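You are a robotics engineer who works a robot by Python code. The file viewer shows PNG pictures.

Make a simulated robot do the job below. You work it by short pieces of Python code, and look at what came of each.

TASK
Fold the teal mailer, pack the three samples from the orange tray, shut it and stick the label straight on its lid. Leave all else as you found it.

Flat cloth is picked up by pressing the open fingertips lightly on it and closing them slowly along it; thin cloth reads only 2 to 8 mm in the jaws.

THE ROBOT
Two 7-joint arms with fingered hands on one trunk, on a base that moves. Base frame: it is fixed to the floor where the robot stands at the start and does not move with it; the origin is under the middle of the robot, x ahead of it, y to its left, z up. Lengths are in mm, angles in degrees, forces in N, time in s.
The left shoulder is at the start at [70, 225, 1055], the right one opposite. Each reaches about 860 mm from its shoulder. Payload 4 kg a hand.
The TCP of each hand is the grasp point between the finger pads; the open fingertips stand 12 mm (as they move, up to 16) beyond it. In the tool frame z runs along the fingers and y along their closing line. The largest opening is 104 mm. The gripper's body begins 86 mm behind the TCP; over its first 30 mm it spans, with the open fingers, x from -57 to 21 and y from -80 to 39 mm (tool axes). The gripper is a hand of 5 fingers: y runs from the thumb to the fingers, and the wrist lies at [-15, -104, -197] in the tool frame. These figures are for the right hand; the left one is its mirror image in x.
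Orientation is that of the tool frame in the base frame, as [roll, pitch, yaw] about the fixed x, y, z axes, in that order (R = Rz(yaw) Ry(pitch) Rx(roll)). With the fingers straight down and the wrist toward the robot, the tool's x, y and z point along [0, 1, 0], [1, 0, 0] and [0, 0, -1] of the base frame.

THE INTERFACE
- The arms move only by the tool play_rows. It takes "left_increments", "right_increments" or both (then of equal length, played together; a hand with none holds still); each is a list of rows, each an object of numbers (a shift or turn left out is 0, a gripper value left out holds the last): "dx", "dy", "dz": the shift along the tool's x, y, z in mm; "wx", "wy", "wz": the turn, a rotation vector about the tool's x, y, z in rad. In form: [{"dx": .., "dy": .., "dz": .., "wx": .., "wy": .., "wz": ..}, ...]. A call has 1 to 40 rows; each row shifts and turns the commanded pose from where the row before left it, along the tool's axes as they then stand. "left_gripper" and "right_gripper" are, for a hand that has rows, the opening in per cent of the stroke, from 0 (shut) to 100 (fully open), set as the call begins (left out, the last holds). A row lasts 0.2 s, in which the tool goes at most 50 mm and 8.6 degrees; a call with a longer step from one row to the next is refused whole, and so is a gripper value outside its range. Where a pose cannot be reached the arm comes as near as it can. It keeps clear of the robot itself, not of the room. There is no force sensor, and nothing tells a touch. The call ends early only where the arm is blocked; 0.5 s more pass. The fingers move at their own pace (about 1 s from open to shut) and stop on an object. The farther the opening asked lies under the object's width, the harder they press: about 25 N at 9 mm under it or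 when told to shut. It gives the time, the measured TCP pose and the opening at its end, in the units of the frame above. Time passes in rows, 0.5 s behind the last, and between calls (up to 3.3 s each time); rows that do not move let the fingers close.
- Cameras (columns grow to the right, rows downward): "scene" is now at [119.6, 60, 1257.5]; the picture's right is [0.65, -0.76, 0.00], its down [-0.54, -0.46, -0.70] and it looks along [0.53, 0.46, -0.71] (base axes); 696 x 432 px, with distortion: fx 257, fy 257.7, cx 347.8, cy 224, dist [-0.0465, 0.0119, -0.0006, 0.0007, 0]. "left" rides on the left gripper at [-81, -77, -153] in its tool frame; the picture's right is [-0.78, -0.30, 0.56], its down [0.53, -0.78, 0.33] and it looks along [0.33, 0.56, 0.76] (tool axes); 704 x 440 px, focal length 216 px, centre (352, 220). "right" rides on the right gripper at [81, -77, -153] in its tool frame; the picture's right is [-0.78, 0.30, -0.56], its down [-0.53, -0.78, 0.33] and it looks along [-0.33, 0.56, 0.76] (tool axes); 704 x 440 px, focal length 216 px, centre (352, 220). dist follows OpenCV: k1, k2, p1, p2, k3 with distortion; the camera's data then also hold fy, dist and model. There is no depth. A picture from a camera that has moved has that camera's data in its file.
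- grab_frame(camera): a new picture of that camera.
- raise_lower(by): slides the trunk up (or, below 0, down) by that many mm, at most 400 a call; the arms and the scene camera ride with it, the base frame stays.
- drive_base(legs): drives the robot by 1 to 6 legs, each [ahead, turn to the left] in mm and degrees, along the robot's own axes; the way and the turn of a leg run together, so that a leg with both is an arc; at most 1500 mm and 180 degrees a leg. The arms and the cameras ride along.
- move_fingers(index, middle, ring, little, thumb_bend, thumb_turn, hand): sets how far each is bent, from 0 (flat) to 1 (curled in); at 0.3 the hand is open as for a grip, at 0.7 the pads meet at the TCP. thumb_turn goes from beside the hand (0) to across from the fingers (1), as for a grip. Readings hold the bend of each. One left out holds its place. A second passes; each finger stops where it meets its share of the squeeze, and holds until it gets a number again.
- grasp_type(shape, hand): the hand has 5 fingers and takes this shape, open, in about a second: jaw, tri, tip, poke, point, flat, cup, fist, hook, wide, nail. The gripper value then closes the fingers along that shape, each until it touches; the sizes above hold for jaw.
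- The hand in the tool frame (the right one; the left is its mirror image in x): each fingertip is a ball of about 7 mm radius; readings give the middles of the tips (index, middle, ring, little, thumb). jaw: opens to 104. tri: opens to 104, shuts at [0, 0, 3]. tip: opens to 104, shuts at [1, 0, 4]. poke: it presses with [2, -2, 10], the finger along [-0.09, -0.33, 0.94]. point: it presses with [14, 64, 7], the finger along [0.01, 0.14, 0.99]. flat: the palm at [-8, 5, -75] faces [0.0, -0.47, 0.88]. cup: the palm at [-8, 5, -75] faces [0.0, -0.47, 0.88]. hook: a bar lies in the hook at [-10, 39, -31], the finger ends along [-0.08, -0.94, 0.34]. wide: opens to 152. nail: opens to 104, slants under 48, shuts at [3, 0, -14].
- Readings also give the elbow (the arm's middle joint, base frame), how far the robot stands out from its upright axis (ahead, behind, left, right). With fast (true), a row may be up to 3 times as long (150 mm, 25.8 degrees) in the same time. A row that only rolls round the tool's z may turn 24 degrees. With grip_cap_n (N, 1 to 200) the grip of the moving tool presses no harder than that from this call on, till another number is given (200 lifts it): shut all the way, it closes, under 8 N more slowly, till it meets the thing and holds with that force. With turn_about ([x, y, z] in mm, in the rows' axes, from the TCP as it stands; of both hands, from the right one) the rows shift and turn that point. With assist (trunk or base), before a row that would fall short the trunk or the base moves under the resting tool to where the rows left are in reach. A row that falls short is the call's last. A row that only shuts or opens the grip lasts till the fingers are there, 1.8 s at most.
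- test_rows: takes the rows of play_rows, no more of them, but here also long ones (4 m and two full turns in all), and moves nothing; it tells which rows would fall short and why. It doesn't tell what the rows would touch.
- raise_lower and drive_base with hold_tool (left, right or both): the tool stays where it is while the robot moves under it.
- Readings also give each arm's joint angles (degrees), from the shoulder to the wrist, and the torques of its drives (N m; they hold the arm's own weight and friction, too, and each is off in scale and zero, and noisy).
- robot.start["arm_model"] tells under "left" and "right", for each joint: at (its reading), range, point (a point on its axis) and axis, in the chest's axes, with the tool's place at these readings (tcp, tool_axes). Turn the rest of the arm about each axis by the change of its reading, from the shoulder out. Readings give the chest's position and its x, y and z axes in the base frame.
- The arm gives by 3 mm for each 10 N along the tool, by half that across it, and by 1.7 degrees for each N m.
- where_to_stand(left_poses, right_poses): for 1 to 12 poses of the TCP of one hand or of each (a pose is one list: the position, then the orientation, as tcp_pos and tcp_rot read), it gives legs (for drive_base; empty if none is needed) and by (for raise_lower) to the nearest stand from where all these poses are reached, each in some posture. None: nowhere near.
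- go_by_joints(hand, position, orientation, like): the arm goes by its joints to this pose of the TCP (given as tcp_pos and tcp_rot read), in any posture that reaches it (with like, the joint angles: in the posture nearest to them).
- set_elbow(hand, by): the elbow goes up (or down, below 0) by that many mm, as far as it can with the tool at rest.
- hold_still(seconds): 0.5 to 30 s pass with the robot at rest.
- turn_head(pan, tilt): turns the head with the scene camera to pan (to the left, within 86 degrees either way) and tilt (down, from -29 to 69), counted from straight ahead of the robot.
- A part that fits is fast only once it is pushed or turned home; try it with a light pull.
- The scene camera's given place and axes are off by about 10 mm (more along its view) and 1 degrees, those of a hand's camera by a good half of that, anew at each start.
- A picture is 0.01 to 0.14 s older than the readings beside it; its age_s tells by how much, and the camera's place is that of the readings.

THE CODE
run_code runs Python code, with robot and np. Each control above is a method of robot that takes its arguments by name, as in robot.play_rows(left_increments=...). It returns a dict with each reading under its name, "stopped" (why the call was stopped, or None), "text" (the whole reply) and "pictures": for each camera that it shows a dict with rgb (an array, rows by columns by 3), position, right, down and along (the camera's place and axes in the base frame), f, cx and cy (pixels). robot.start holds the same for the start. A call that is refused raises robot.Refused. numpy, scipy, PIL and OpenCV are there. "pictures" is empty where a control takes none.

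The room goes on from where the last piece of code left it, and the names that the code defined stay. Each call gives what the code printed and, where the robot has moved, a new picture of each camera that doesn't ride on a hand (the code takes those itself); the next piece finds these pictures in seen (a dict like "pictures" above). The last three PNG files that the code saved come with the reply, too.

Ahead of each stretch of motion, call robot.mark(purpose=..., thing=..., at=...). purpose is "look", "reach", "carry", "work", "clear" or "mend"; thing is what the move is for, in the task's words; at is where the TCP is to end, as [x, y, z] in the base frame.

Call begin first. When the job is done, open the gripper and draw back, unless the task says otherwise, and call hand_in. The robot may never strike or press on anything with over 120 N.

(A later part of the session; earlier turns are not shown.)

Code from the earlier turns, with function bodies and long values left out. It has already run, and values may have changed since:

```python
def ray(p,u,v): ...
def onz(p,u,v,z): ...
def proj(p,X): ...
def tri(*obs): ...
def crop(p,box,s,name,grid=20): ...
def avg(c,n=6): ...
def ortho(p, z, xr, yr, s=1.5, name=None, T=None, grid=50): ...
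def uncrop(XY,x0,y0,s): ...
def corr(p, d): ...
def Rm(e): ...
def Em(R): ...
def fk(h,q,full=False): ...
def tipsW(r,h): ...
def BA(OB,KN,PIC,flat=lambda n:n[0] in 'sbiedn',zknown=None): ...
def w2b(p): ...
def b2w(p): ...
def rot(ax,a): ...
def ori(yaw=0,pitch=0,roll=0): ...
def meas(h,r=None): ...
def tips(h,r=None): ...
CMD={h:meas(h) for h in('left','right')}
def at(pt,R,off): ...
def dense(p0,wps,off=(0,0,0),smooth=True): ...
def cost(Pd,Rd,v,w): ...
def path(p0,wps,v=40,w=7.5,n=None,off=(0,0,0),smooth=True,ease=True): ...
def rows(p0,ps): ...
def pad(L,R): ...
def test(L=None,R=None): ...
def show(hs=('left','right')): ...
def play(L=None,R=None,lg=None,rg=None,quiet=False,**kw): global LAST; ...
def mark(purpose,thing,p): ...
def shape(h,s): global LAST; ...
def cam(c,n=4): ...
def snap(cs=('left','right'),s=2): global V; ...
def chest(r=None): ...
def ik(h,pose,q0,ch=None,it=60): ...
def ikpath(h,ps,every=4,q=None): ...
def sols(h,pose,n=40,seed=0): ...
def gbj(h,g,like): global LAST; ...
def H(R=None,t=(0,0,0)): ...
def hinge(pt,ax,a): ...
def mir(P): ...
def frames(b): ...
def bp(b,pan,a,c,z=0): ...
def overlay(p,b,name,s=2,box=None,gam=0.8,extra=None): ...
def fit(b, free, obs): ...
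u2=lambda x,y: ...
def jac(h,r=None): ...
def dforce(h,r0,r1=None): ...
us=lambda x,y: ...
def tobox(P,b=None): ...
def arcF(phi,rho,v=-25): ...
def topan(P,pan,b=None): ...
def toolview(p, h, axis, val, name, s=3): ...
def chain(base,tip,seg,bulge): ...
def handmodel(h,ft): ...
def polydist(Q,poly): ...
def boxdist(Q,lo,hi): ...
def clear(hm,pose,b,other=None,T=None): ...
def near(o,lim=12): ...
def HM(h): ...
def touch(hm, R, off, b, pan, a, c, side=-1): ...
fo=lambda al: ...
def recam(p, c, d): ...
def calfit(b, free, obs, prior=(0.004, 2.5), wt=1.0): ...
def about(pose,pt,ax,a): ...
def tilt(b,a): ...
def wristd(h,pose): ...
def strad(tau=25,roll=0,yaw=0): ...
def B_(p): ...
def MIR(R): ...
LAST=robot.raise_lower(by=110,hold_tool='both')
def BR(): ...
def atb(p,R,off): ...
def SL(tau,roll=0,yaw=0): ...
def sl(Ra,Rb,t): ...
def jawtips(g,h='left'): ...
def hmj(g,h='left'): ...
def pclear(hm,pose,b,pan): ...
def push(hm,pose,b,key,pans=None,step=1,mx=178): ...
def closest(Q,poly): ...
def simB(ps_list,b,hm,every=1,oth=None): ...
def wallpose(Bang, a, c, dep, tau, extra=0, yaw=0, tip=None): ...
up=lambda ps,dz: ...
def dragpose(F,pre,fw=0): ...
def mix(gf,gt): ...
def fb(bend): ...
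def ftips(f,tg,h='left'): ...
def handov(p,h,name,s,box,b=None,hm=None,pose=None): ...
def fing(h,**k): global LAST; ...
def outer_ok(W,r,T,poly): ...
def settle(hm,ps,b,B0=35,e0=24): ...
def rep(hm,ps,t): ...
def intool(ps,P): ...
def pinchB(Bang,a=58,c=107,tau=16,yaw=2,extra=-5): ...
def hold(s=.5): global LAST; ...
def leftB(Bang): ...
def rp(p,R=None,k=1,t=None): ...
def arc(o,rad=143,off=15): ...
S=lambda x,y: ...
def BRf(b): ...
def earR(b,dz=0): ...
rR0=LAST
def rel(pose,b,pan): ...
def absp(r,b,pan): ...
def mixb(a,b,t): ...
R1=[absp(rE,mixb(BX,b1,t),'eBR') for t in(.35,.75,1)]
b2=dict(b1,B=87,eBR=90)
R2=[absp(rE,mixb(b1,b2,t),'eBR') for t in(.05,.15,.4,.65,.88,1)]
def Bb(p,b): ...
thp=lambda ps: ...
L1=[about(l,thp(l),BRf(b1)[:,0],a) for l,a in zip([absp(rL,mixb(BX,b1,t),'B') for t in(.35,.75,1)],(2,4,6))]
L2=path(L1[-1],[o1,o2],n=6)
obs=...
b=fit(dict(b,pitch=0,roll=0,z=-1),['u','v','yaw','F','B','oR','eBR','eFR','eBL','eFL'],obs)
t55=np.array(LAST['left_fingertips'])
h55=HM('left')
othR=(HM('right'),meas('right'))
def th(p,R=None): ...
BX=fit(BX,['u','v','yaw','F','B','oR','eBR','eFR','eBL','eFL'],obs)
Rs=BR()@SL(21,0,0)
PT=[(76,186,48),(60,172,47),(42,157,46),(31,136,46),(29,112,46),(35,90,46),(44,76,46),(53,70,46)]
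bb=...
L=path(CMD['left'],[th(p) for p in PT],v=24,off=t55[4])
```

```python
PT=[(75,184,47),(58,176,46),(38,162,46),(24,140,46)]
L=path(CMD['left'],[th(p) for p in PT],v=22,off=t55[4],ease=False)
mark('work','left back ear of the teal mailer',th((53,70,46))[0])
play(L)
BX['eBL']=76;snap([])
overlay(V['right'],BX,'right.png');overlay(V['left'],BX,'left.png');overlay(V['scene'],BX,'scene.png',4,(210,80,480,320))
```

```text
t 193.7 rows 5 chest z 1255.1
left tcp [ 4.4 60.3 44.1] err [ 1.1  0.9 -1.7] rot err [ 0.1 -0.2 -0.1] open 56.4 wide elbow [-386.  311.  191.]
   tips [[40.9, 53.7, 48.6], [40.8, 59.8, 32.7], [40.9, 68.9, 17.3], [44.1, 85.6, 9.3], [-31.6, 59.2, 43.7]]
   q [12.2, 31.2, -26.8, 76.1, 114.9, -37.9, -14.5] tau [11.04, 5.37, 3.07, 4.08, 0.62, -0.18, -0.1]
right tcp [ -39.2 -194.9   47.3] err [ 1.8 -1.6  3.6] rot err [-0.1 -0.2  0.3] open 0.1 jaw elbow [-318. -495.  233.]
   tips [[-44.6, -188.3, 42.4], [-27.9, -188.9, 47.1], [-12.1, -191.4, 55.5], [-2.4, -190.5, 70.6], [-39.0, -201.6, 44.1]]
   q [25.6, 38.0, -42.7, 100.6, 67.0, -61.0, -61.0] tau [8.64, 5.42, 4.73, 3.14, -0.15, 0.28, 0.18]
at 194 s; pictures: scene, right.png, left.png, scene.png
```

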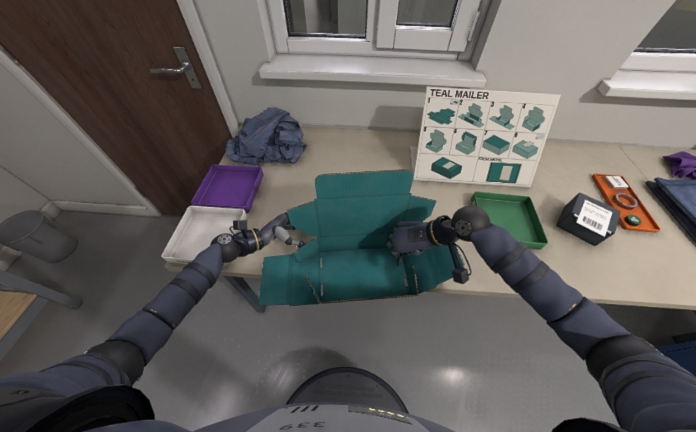

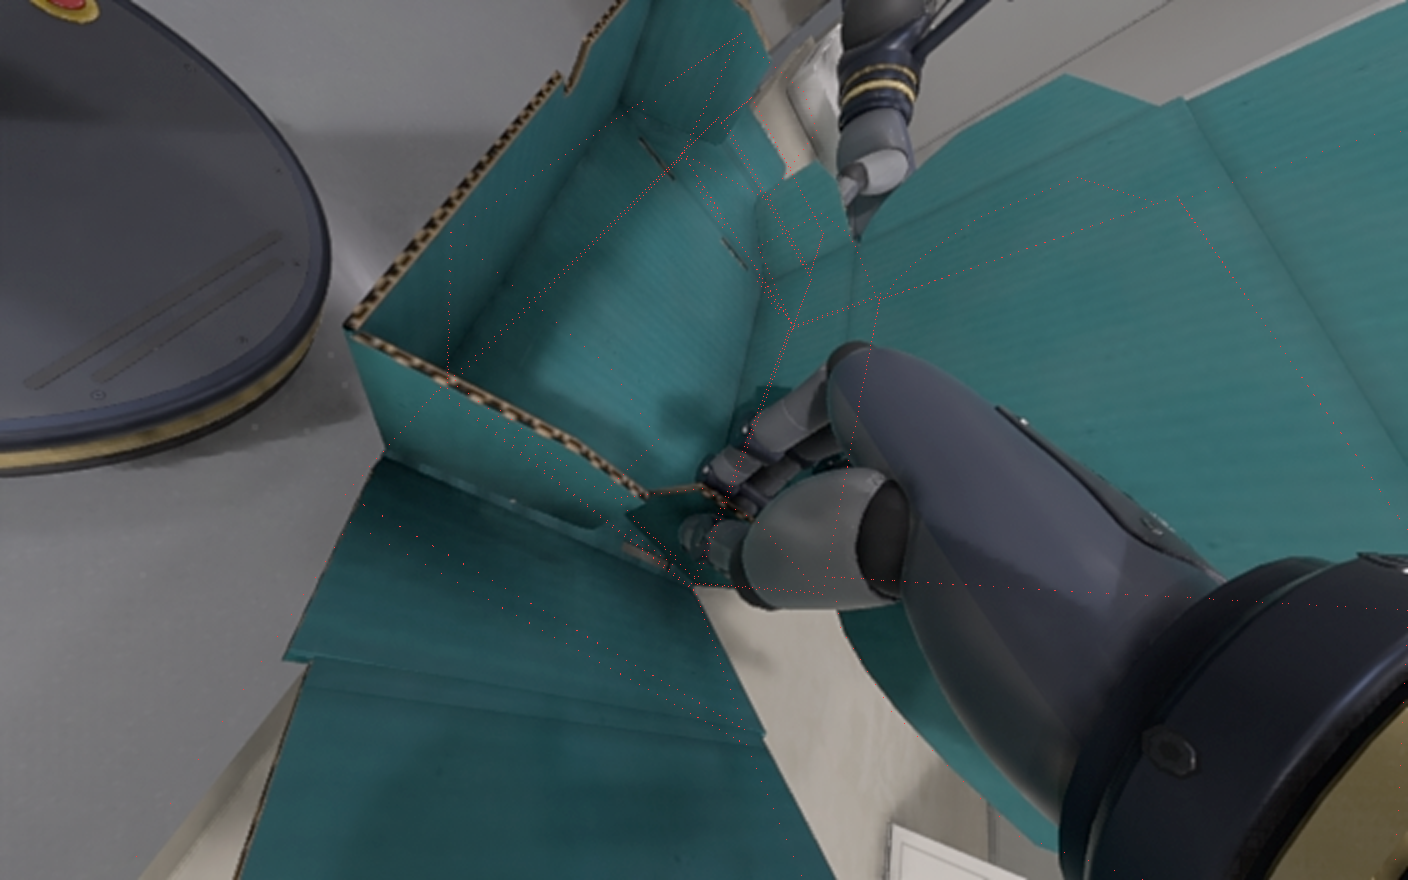

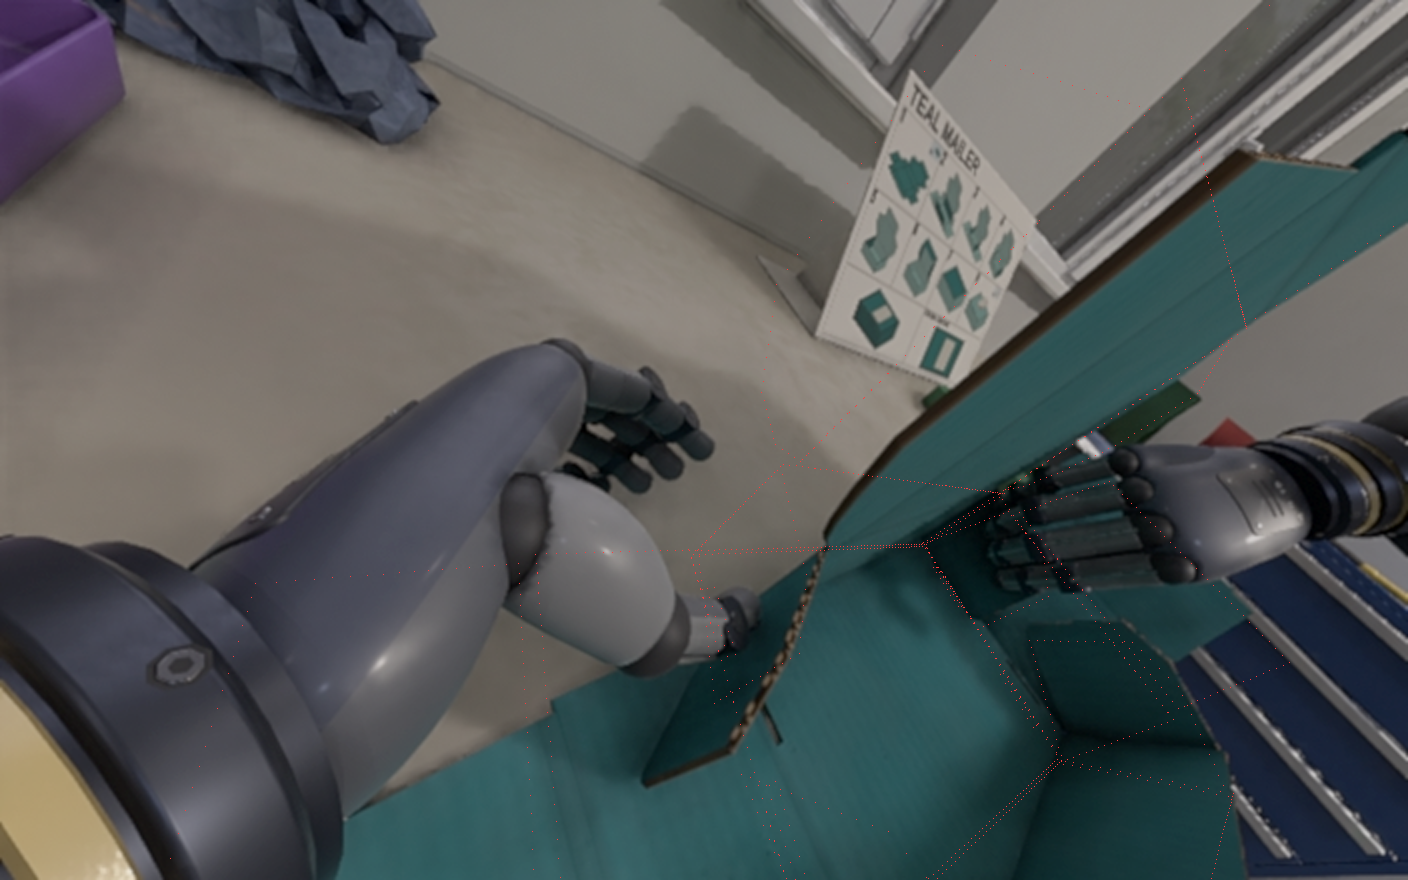

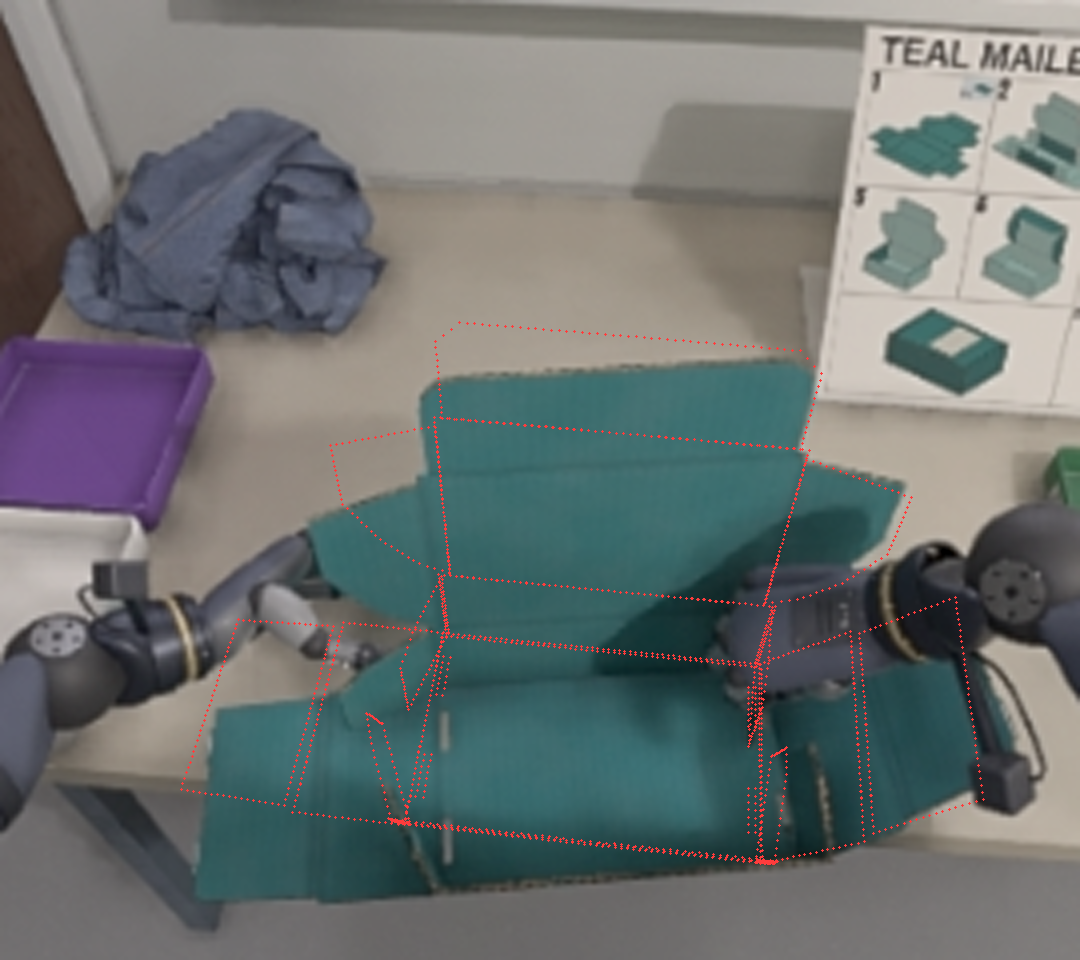

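```python
obs=[(V['scene'],'dL',271,176,S(308,523)),(V['scene'],'dR',271,-176,S(903,482)),(V['scene'],'F',-152,-117,S(830,860)),(V['scene'],'iL',-70,278,S(195,898)),(V['scene'],'iL',70,278,S(217,711)),(V['scene'],'F',-152,117,S(435,891)),(V['scene'],'eFR',-134,-188,S(812,744)),
(V['left'],'dL',271,176,u2(1243,150)),(V['left'],'oL',77,197,u2(552,700)),(V['left'],'eBL',80,188,u2(645,783)),(V['left'],'eBL',134,188,u2(733,752)),(V['left'],'base',-76.5,-120,u2(1062,733)),(V['left'],'base',76.5,-120,u2(926,541)),(V['left'],'F',-152,-117,u2(1220,748)),
(V['right'],'F',-152,-117,u2(346,326)),(V['right'],'eFR',-134,-188,u2(646,494)),(V['right'],'dL',271,176,u2(1065,74)),(V['right'],'base',-76.5,-120,u2(383,455)),(V['right'],'oR',77,-197,u2(765,736)),(V['right'],'oR',-77,-197,u2(284,658)),(V['right'],'eBL',134,188,u2(815,159)),(V['right'],'eFL',-134,188,u2(770,61)),(V['right'],'eBR',80,-188,u2(626,515)),(V['right'],'base',-76.5,120,u2(620,108))]
bt=fit(dict(BX,yaw=7,u=-78,v=-90,eBL=25,eBR=102),['u','v','yaw','F','B','oR','eBR','eFR','eBL','eFL','pitch','roll','z'],obs)
BX=fit(dict(bt,pitch=0,roll=0,z=-1),['u','v','yaw','F','B','oR','eBR','eFR','eBL','eFL'],obs)
print([bp(bt,'base',a,c).round(1) for a in(-76.5,76.5) for c in(-120,120)])
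print(topan(np.array(tips('right')),'eBR').round(),topan(np.array(tips('left')),'eBL').round())
overlay(V['right'],bt,'right.png');overlay(V['left'],bt,'left.png');overlay(V['scene'],bt,'scene.png',4,(210,80,480,320))
```

```text
{'u': -81.6, 'v': -95.0, 'yaw': 9.0, 'F': 71.1, 'B': 86.2, 'oR': 42.0, 'eBR': 97.3, 'eFR': 85.1, 'eBL': 27.8, 'eFL': 62.4, 'pitch': 2.4, 'roll': -0.5, 'z': -0.7} res [2.6 1.2 0.5 1.1 2.3 0.4 0.8 0.4 4.4 2.2 0.7 3.6 1.3 9.6 5.5 4.4 6.  6.2
 2.3 1.6 4.8 3.3 6.1 2.4]
{'u': -82.0, 'v': -96.2, 'yaw': 8.9, 'F': 68.8, 'B': 89.3, 'oR': 44.3, 'eBR': 98.4, 'eFR': 86.1, 'eBL': 27.2, 'eFL': 65.3} res [ 1.9  1.4  0.8  1.4  2.1  0.7  0.9 19.   5.5  2.1  0.3  4.8  1.9 10.3
  2.4  3.2  6.6  5.   2.5  8.3  5.4  0.1  9.8  0.5]
[array([-138.4, -225.5,   -2.9]), array([-175.8,   11.6,   -4.9]), array([  12.6, -201.6,    3.5]), array([-24.8,  35.5,   1.5])]
[[ 121. -174.   11.]
 [ 126. -157.   10.]
 [ 134. -141.    7.]
 [ 149. -132.    8.]
 [ 122. -168.   -3.]] [[128.  97. -67.]
 [113. 102. -71.]
 [ 97. 109. -76.]
 [ 89. 121. -89.]
 [123. 144. -12.]]
at 194 s; pictures: right.png, left.png, scene.png
```

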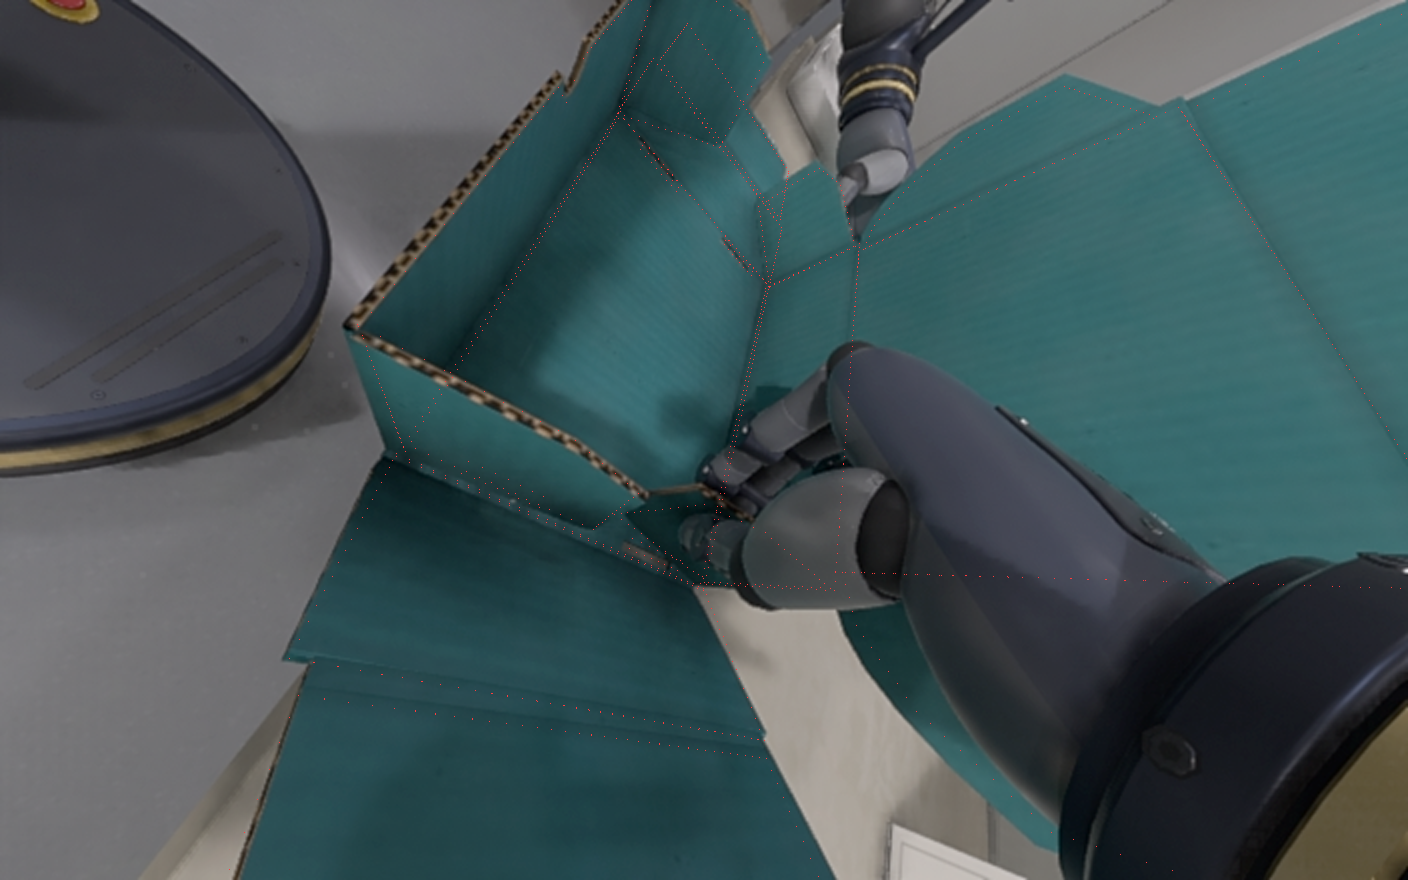

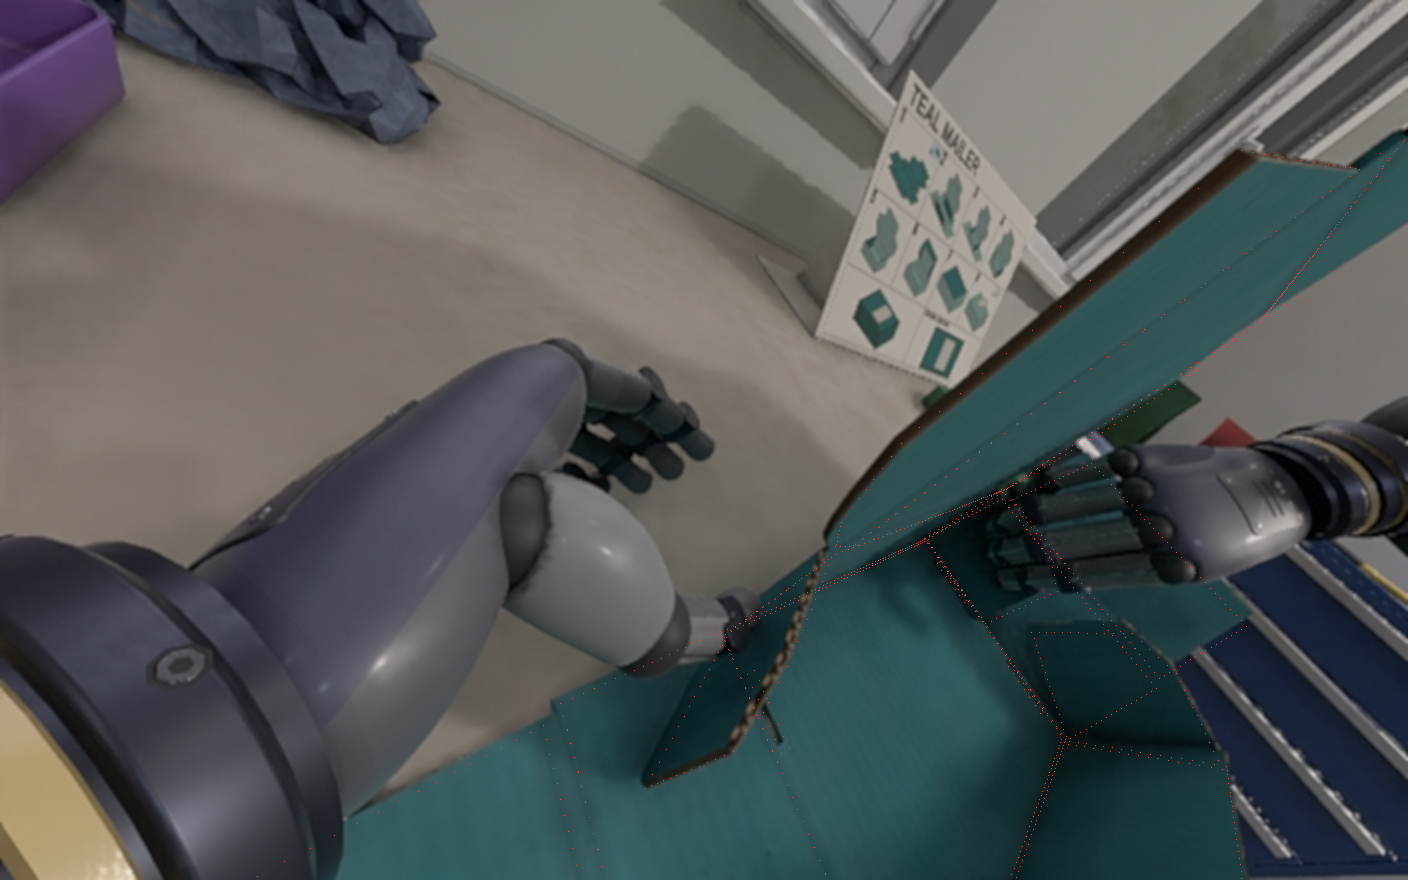

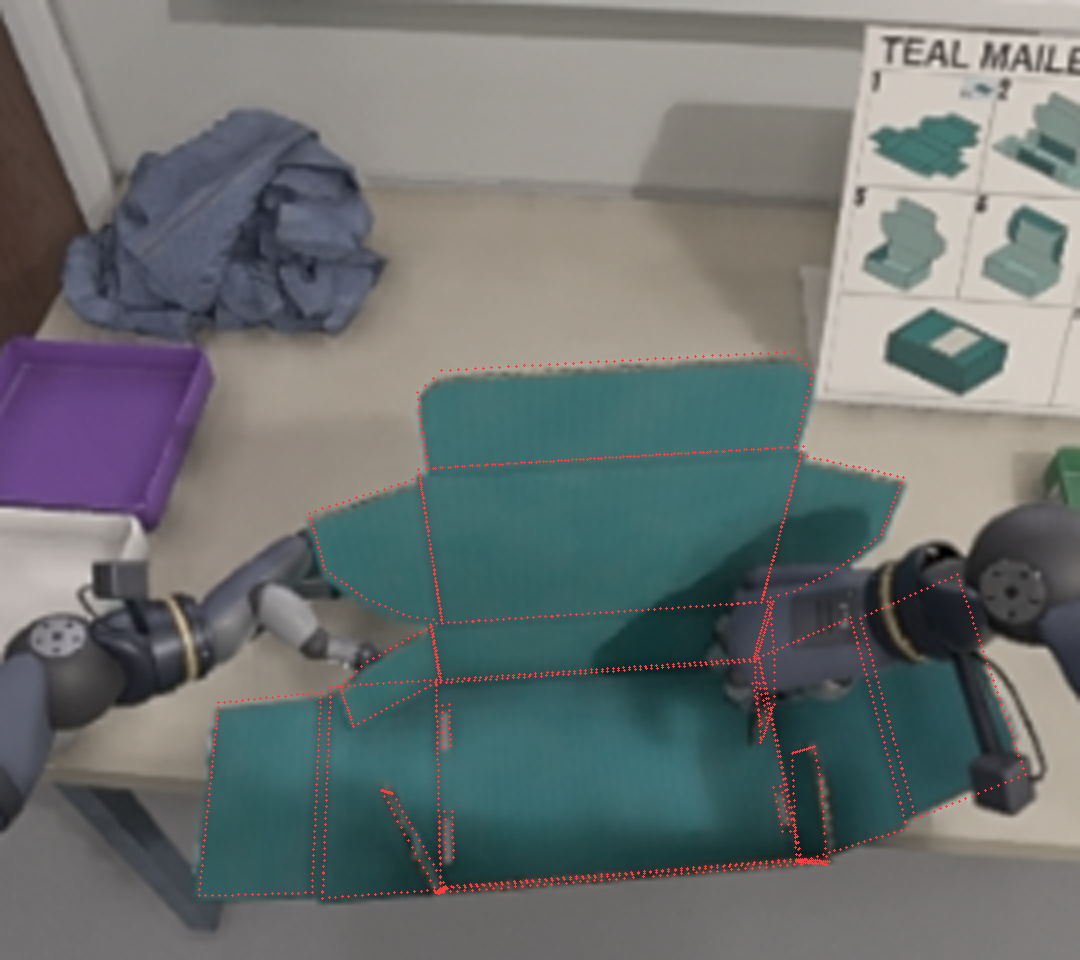

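```python
BX.update(B=88,F=70,eBL=27,eBR=99)
m=meas('right');HB=B_((76.5,0,-1.5));AV=BR()[:,1]
g=about((m[0]+[-1,1.4,-1],CMD['right'][1]),HB,AV,-3);RPIN=up(g,-13)
print(RPIN[0]-CMD['right'][0])
Rs=BR()@SL(21,0,0)
def pol(a,r): return (76.5-r*np.sin(np.radians(a)),117+r*np.cos(np.radians(a)),46)
st=th(pol(12,62))
PT=[pol(40,61),pol(65,58),pol(90,54)]
bb=dict(BX)
for p in [pol(12,62)]+PT:
    ps=th(p);bb,h=push(h55,ps,bb,'eBL',step=2);print(np.round(p),bb['eBL'],h,{k:v for k,v in near(clear(h55,ps,bb,othR),12).items() if k!='eBL'})
L=path(CMD['left'],[st],n=3,ease=False)+path(st,[th(p) for p in PT],v=17,off=t55[4],ease=False)
Rr=path(CMD['right'],[RPIN],n=3,ease=False)
play(L,Rr);dforce('right',rR0);print(LAST['right_fingertips'])
BX.update(eBL=100,B=91);snap([])
overlay(V['right'],BX,'right.png');overlay(V['left'],BX,'left.png');overlay(V['scene'],BX,'scene.png',4,(210,80,480,320))
```

```text
[ -1.64533798  -0.55826033 -13.10931924]
[ 64. 178.  46.] 27 None {'table': (7.3, 'littleT')}
[ 37. 164.  46.] 27 None {'table': (7.3, 'littleT')}
[ 24. 142.  46.] 27 None {'table': (7.3, 'littleT')}
[ 22. 117.  46.] 27 None {'B': (9.9, 'indexT'), 'table': (7.3, 'littleT')}
t 195.9 rows 8 chest z 1255.9
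left tcp [-41.2  34.5  45.3] err [ 0.1  3.6 -0.5] rot err [ 0.2  0.1 -0.5] open 57.6 wide elbow [-441.  328.  195.]
   tips [[-4.0, 34.5, 49.6], [-5.3, 40.5, 33.8], [-6.8, 49.5, 18.4], [-6.7, 66.5, 10.4], [-78.6, 26.1, 41.4]]
   q [1.3, 35.2, -31.6, 92.7, 108.8, -15.6, -4.9] tau [8.55, 1.68, 1.35, 5.05, 0.28, -0.73, -0.11]
right tcp [ -41.  -195.9   43.2] err [ 1.7 -2.  12.6] rot err [ 0.3 -0.7 -0.1] open 0.1 jaw elbow [-326. -497.  232.]
   tips [[-48.0, -189.4, 36.6], [-29.6, -191.4, 43.4], [-15.4, -192.0, 52.6], [-5.7, -192.1, 68.7], [-42.0, -202.4, 39.2]]
   q [23.1, 38.8, -42.2, 101.7, 65.3, -56.7, -62.6] tau [2.11, 4.63, -0.58, -0.71, -0.42, -1.1, 0.14]
right dF on hand [-2.5 -3.4 24.8] dtau [-12.55   1.66  -5.4   -4.64  -1.25  -1.13   0.03]
[[8.6, 6.6, 4.1], [-10.9, 4.2, 3.5], [-27.3, 3.4, -0.6], [-41.7, 3.2, -12.8], [2.4, -6.5, 3.3]]
at 196 s; pictures: scene, right.png, left.png, scene.png
```

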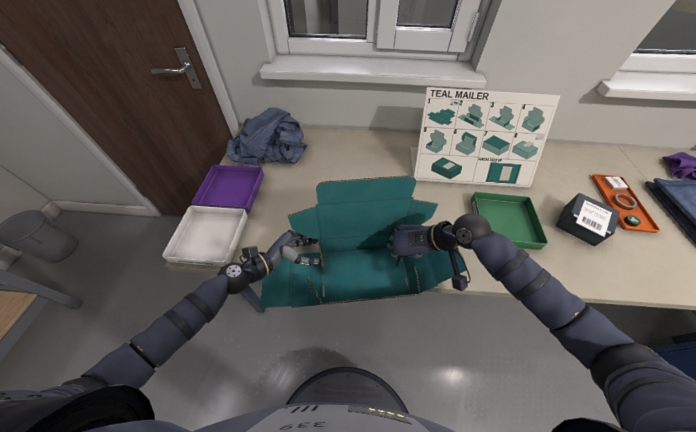

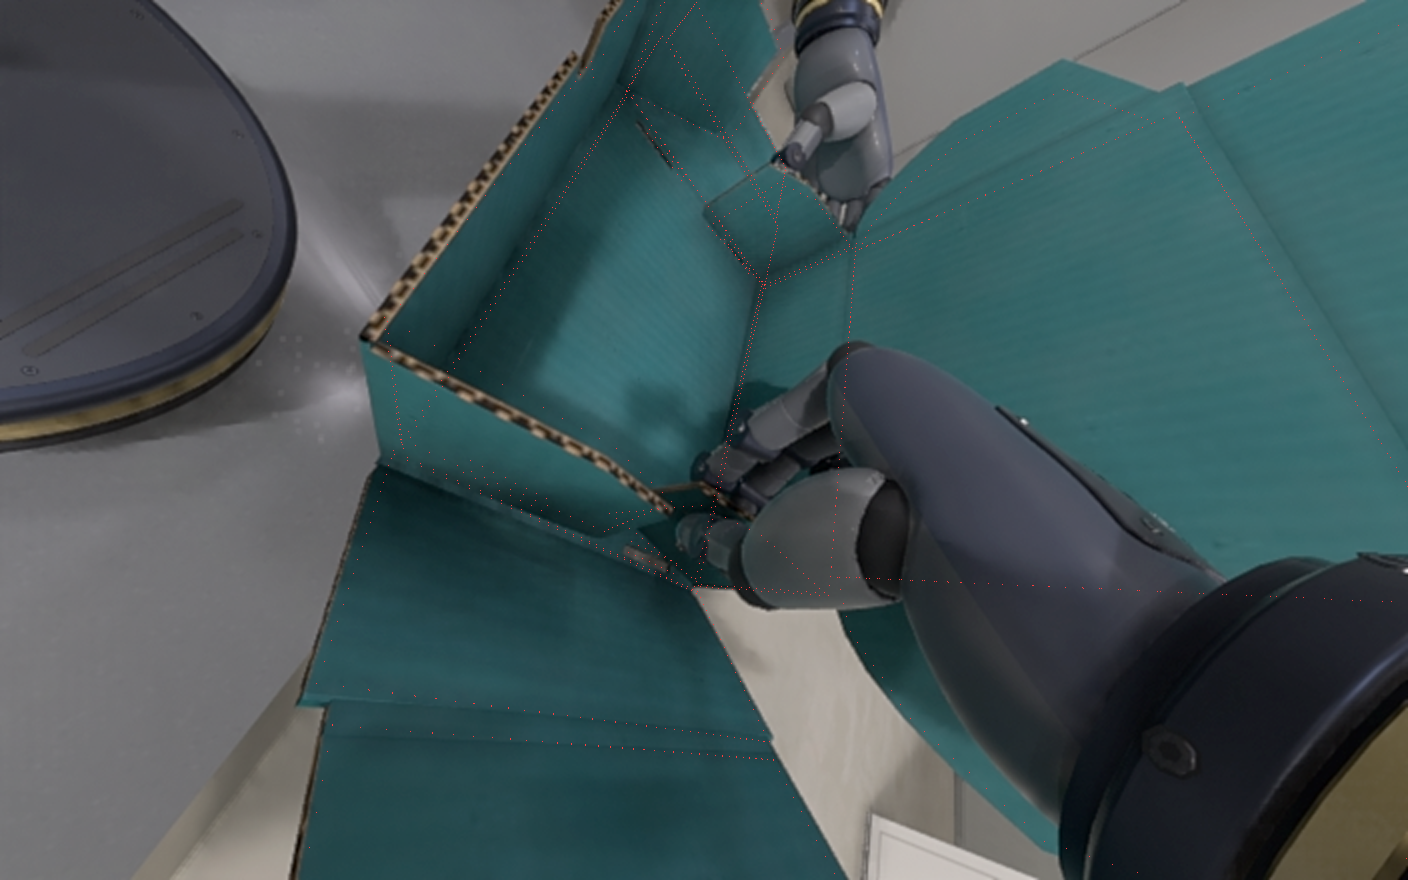

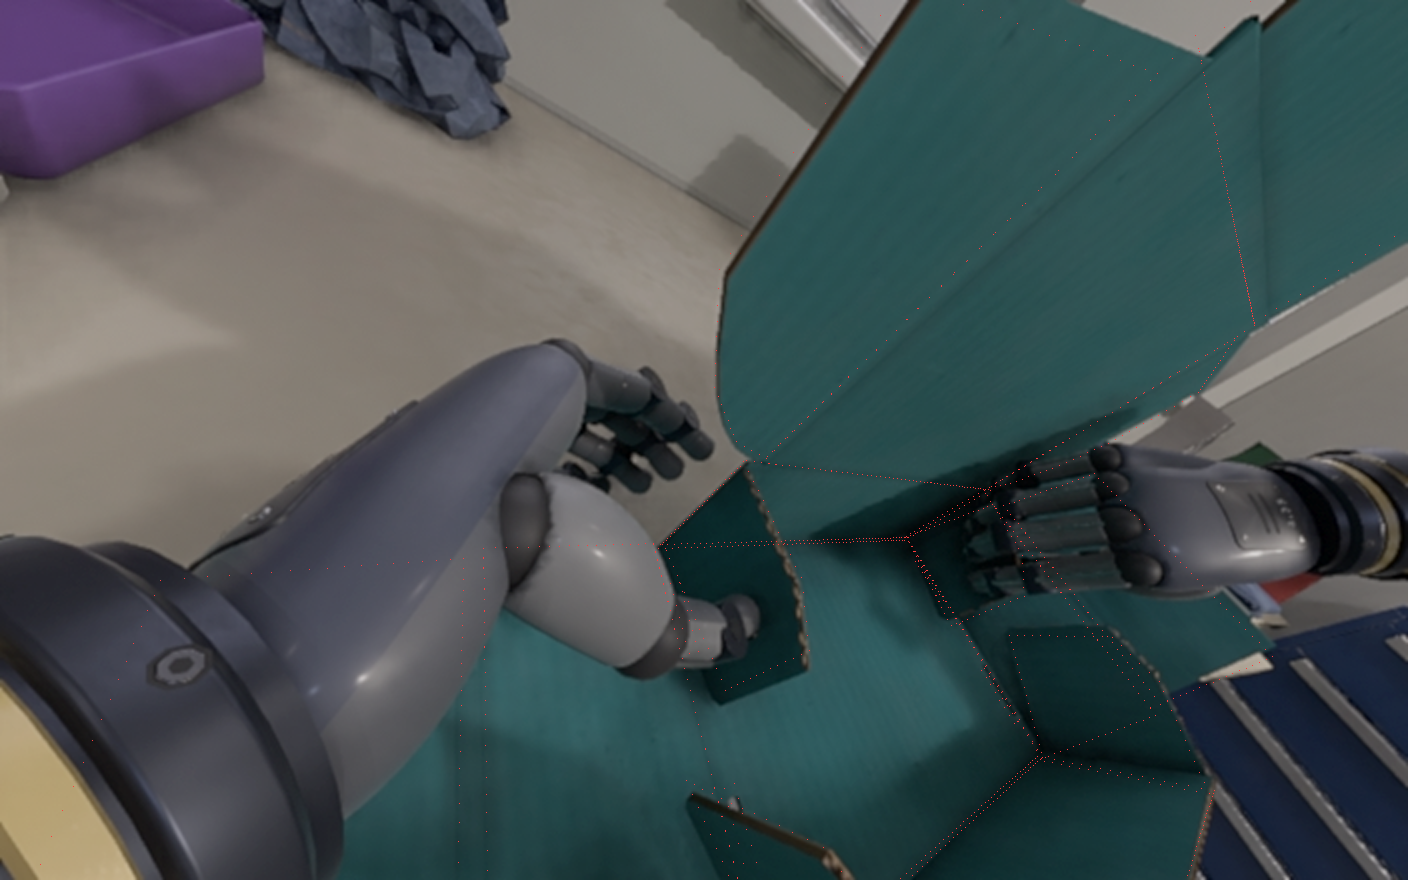

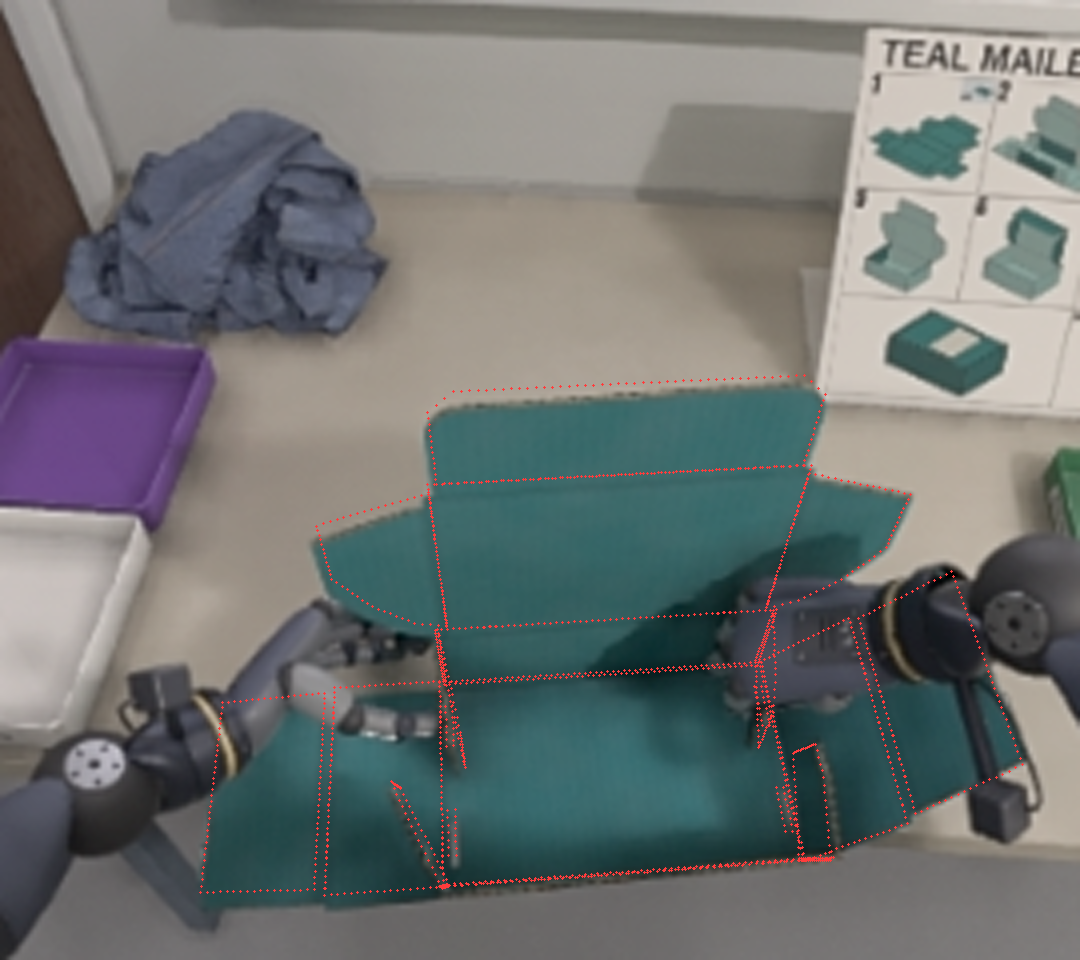

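```python
obs=[(V['scene'],'dL',271,176,S(311,542)),(V['scene'],'dR',271,-176,S(910,493)),(V['scene'],'F',-152,-117,S(837,855)),(V['scene'],'iL',-70,278,S(201,908)),(V['scene'],'F',-152,117,S(443,895)),(V['scene'],'oL',-77,197,S(326,909)),
(V['left'],'B',153,117,u2(747,463)),(V['left'],'eBL',80,188,u2(719,705)),(V['left'],'eBL',134,188,u2(808,668)),(V['left'],'base',-76.5,-120,u2(1040,752)),(V['left'],'base',76.5,-120,u2(905,537)),(V['left'],'F',-152,-117,u2(1215,778)),
(V['right'],'F',-152,-117,u2(362,337)),(V['right'],'eFR',-134,-188,u2(673,513)),(V['right'],'dL',271,176,u2(1062,60)),(V['right'],'base',-76.5,-120,u2(379,464)),(V['right'],'oR',77,-197,u2(773,742)),(V['right'],'oR',-77,-197,u2(297,704)),(V['right'],'eBL',80,188,u2(705,207)),(V['right'],'base',76.5,120,u2(762,283)),(V['right'],'base',-76.5,120,u2(619,83))]
BX=fit(BX,['u','v','yaw','F','B','oR','eFR','eBL','lid'],obs)
print(topan(np.array(tips('left')),'eBL').round())
def polz(a,r,z): return (76.5-r*np.sin(np.radians(a)),117+r*np.cos(np.radians(a)),z)
WP=[at(B_(polz(a,r,z)),BR()@SL(t,ro,0),t55[4]) for a,r,z,t,ro in[(112,52,46,20,5),(134,50,47,19,10),(150,49,47,18,14)]]
bb=dict(BX)
for ps in WP:
    bb,h=push(h55,ps,bb,'eBL',step=2);print(tobox(ps[0]+ps[1]@t55[4]).round(),tobox(ps[0]+ps[1]@t55[0]).round(),bb['eBL'],h,{k:v for k,v in near(clear(h55,ps,bb,othR),12).items() if k!='eBL'})
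t8=jawtips(8);h8=handmodel('left',t8);Rw=WP[-1][1]
PW=(bp(BX,'B',76.5+51,75,1.5),Rw)
print(tobox(WP[-1][0]).round(),tobox(PW[0]).round(),topan(PW[0]+t8@Rw.T,'B').round(),near(clear(h8,PW,dict(BX,eBL=176),othR),14))
```

```text
{'u': -85.3, 'v': -99.3, 'yaw': 10.1, 'F': 70.3, 'B': 88.6, 'oR': 45.3, 'eFR': 85.9, 'eBL': 91.9, 'lid': 6.4} res [1.7 2.7 1.3 1.1 1.2 1.3 2.7 3.2 1.1 3.7 1.7 5.6 1.9 4.  2.5 1.4 1.1 4.
 1.4 2.1 1.2]
[[129.  91.  -1.]
 [113.  91.  -7.]
 [ 98.  90. -16.]
 [ 90.  86. -33.]
 [119. 166.  -8.]]
[28. 98. 46.] [102.  94.  58.] 121.9 ('eBL', 'thumbT', array([123., 170.,  -9.])) {}
[41. 82. 47.] [113.  79.  65.] 143.9 ('eBL', 'thumbT', array([124., 167.,  -9.])) {'dL': (9.2, 'palm')}
[52. 75. 47.] [123.  72.  70.] 159.9 ('eBL', 'thumbT', array([124., 166.,  -9.])) {'dL': (7.5, 'palm')}
[88. 77. 57.] [75. 75. 50.] [[135.  69.  -8.]
 [119.  75. -12.]
 [106.  83. -17.]
 [ 96. 100. -21.]
 [123.  72.  13.]] {'B': (-1.9, 'indexT'), 'lid': (6.5, 'index2'), 'eBL': (1.4, 'indexT'), 'dL': (5.5, 'palm'), 'table': (13.3, 'littleT')}
at 196 s; pictures: none, as the robot has not moved
```

```python
L=path(CMD['left'],WP,v=18,w=5,off=t55[4],ease=False)
mark('work','left back ear of the teal mailer',PW[0])
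play(L,quiet=True)
play(path(WP[-1],[PW],n=3,ease=False)+[PW]*3,lg=0);print(LAST['left_fingertips'],LAST['left_bend'])
print(topan(np.array(tips('left')),'B').round())
BX.update(eBL=172);snap([])
overlay(V['right'],BX,'right.png');overlay(V['left'],BX,'left.png');overlay(V['scene'],BX,'scene.png',4,(210,80,480,320))
```

```text
t 199.6 rows 6 chest z 1255.7
left tcp [-24.4 -11.8  47.3] err [ 0.4  0.5 -1.3] rot err [ 0.2  0.1 -0.1] open 26.1 wide elbow [-457.  225.  150.]
   tips [[-15.6, -17.1, 53.5], [-10.1, -9.7, 38.7], [-6.3, 0.2, 23.9], [-3.9, 17.0, 15.8], [-57.9, -20.0, 38.8]]
   q [-3.0, 14.5, -16.3, 85.4, 113.6, -26.4, -36.4] tau [8.13, 1.29, 1.38, 4.8, 0.45, -0.38, -0.11]
right tcp [ -41. -196.   43.] err [ 1.7 -2.1 12.4] rot err [ 0.5 -0.7 -0.1] open 0.1 jaw elbow [-330. -497.  229.]
   tips [[-48.0, -189.5, 36.5], [-29.7, -191.5, 43.2], [-15.4, -192.1, 52.4], [-5.7, -192.3, 68.5], [-42.1, -202.5, 39.0]]
   q [23.1, 38.7, -42.2, 101.7, 65.3, -56.7, -62.6] tau [2.07, 6.37, -0.14, -0.64, -0.64, -1.29, 0.14]
[[-6.1, 9.0, 5.1], [11.1, 12.0, 4.1], [28.8, 13.7, 0.3], [42.6, 16.9, -12.1], [-0.7, -35.4, 2.1]] [0.67, 0.66, 0.66, 0.64, 0.55, 1.0]
[[133.  69.  -7.]
 [118.  75. -14.]
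 [103.  84. -20.]
 [ 95. 100. -25.]
 [117.  73.  35.]]
at 200 s; pictures: scene, right.png, left.png, scene.png
```

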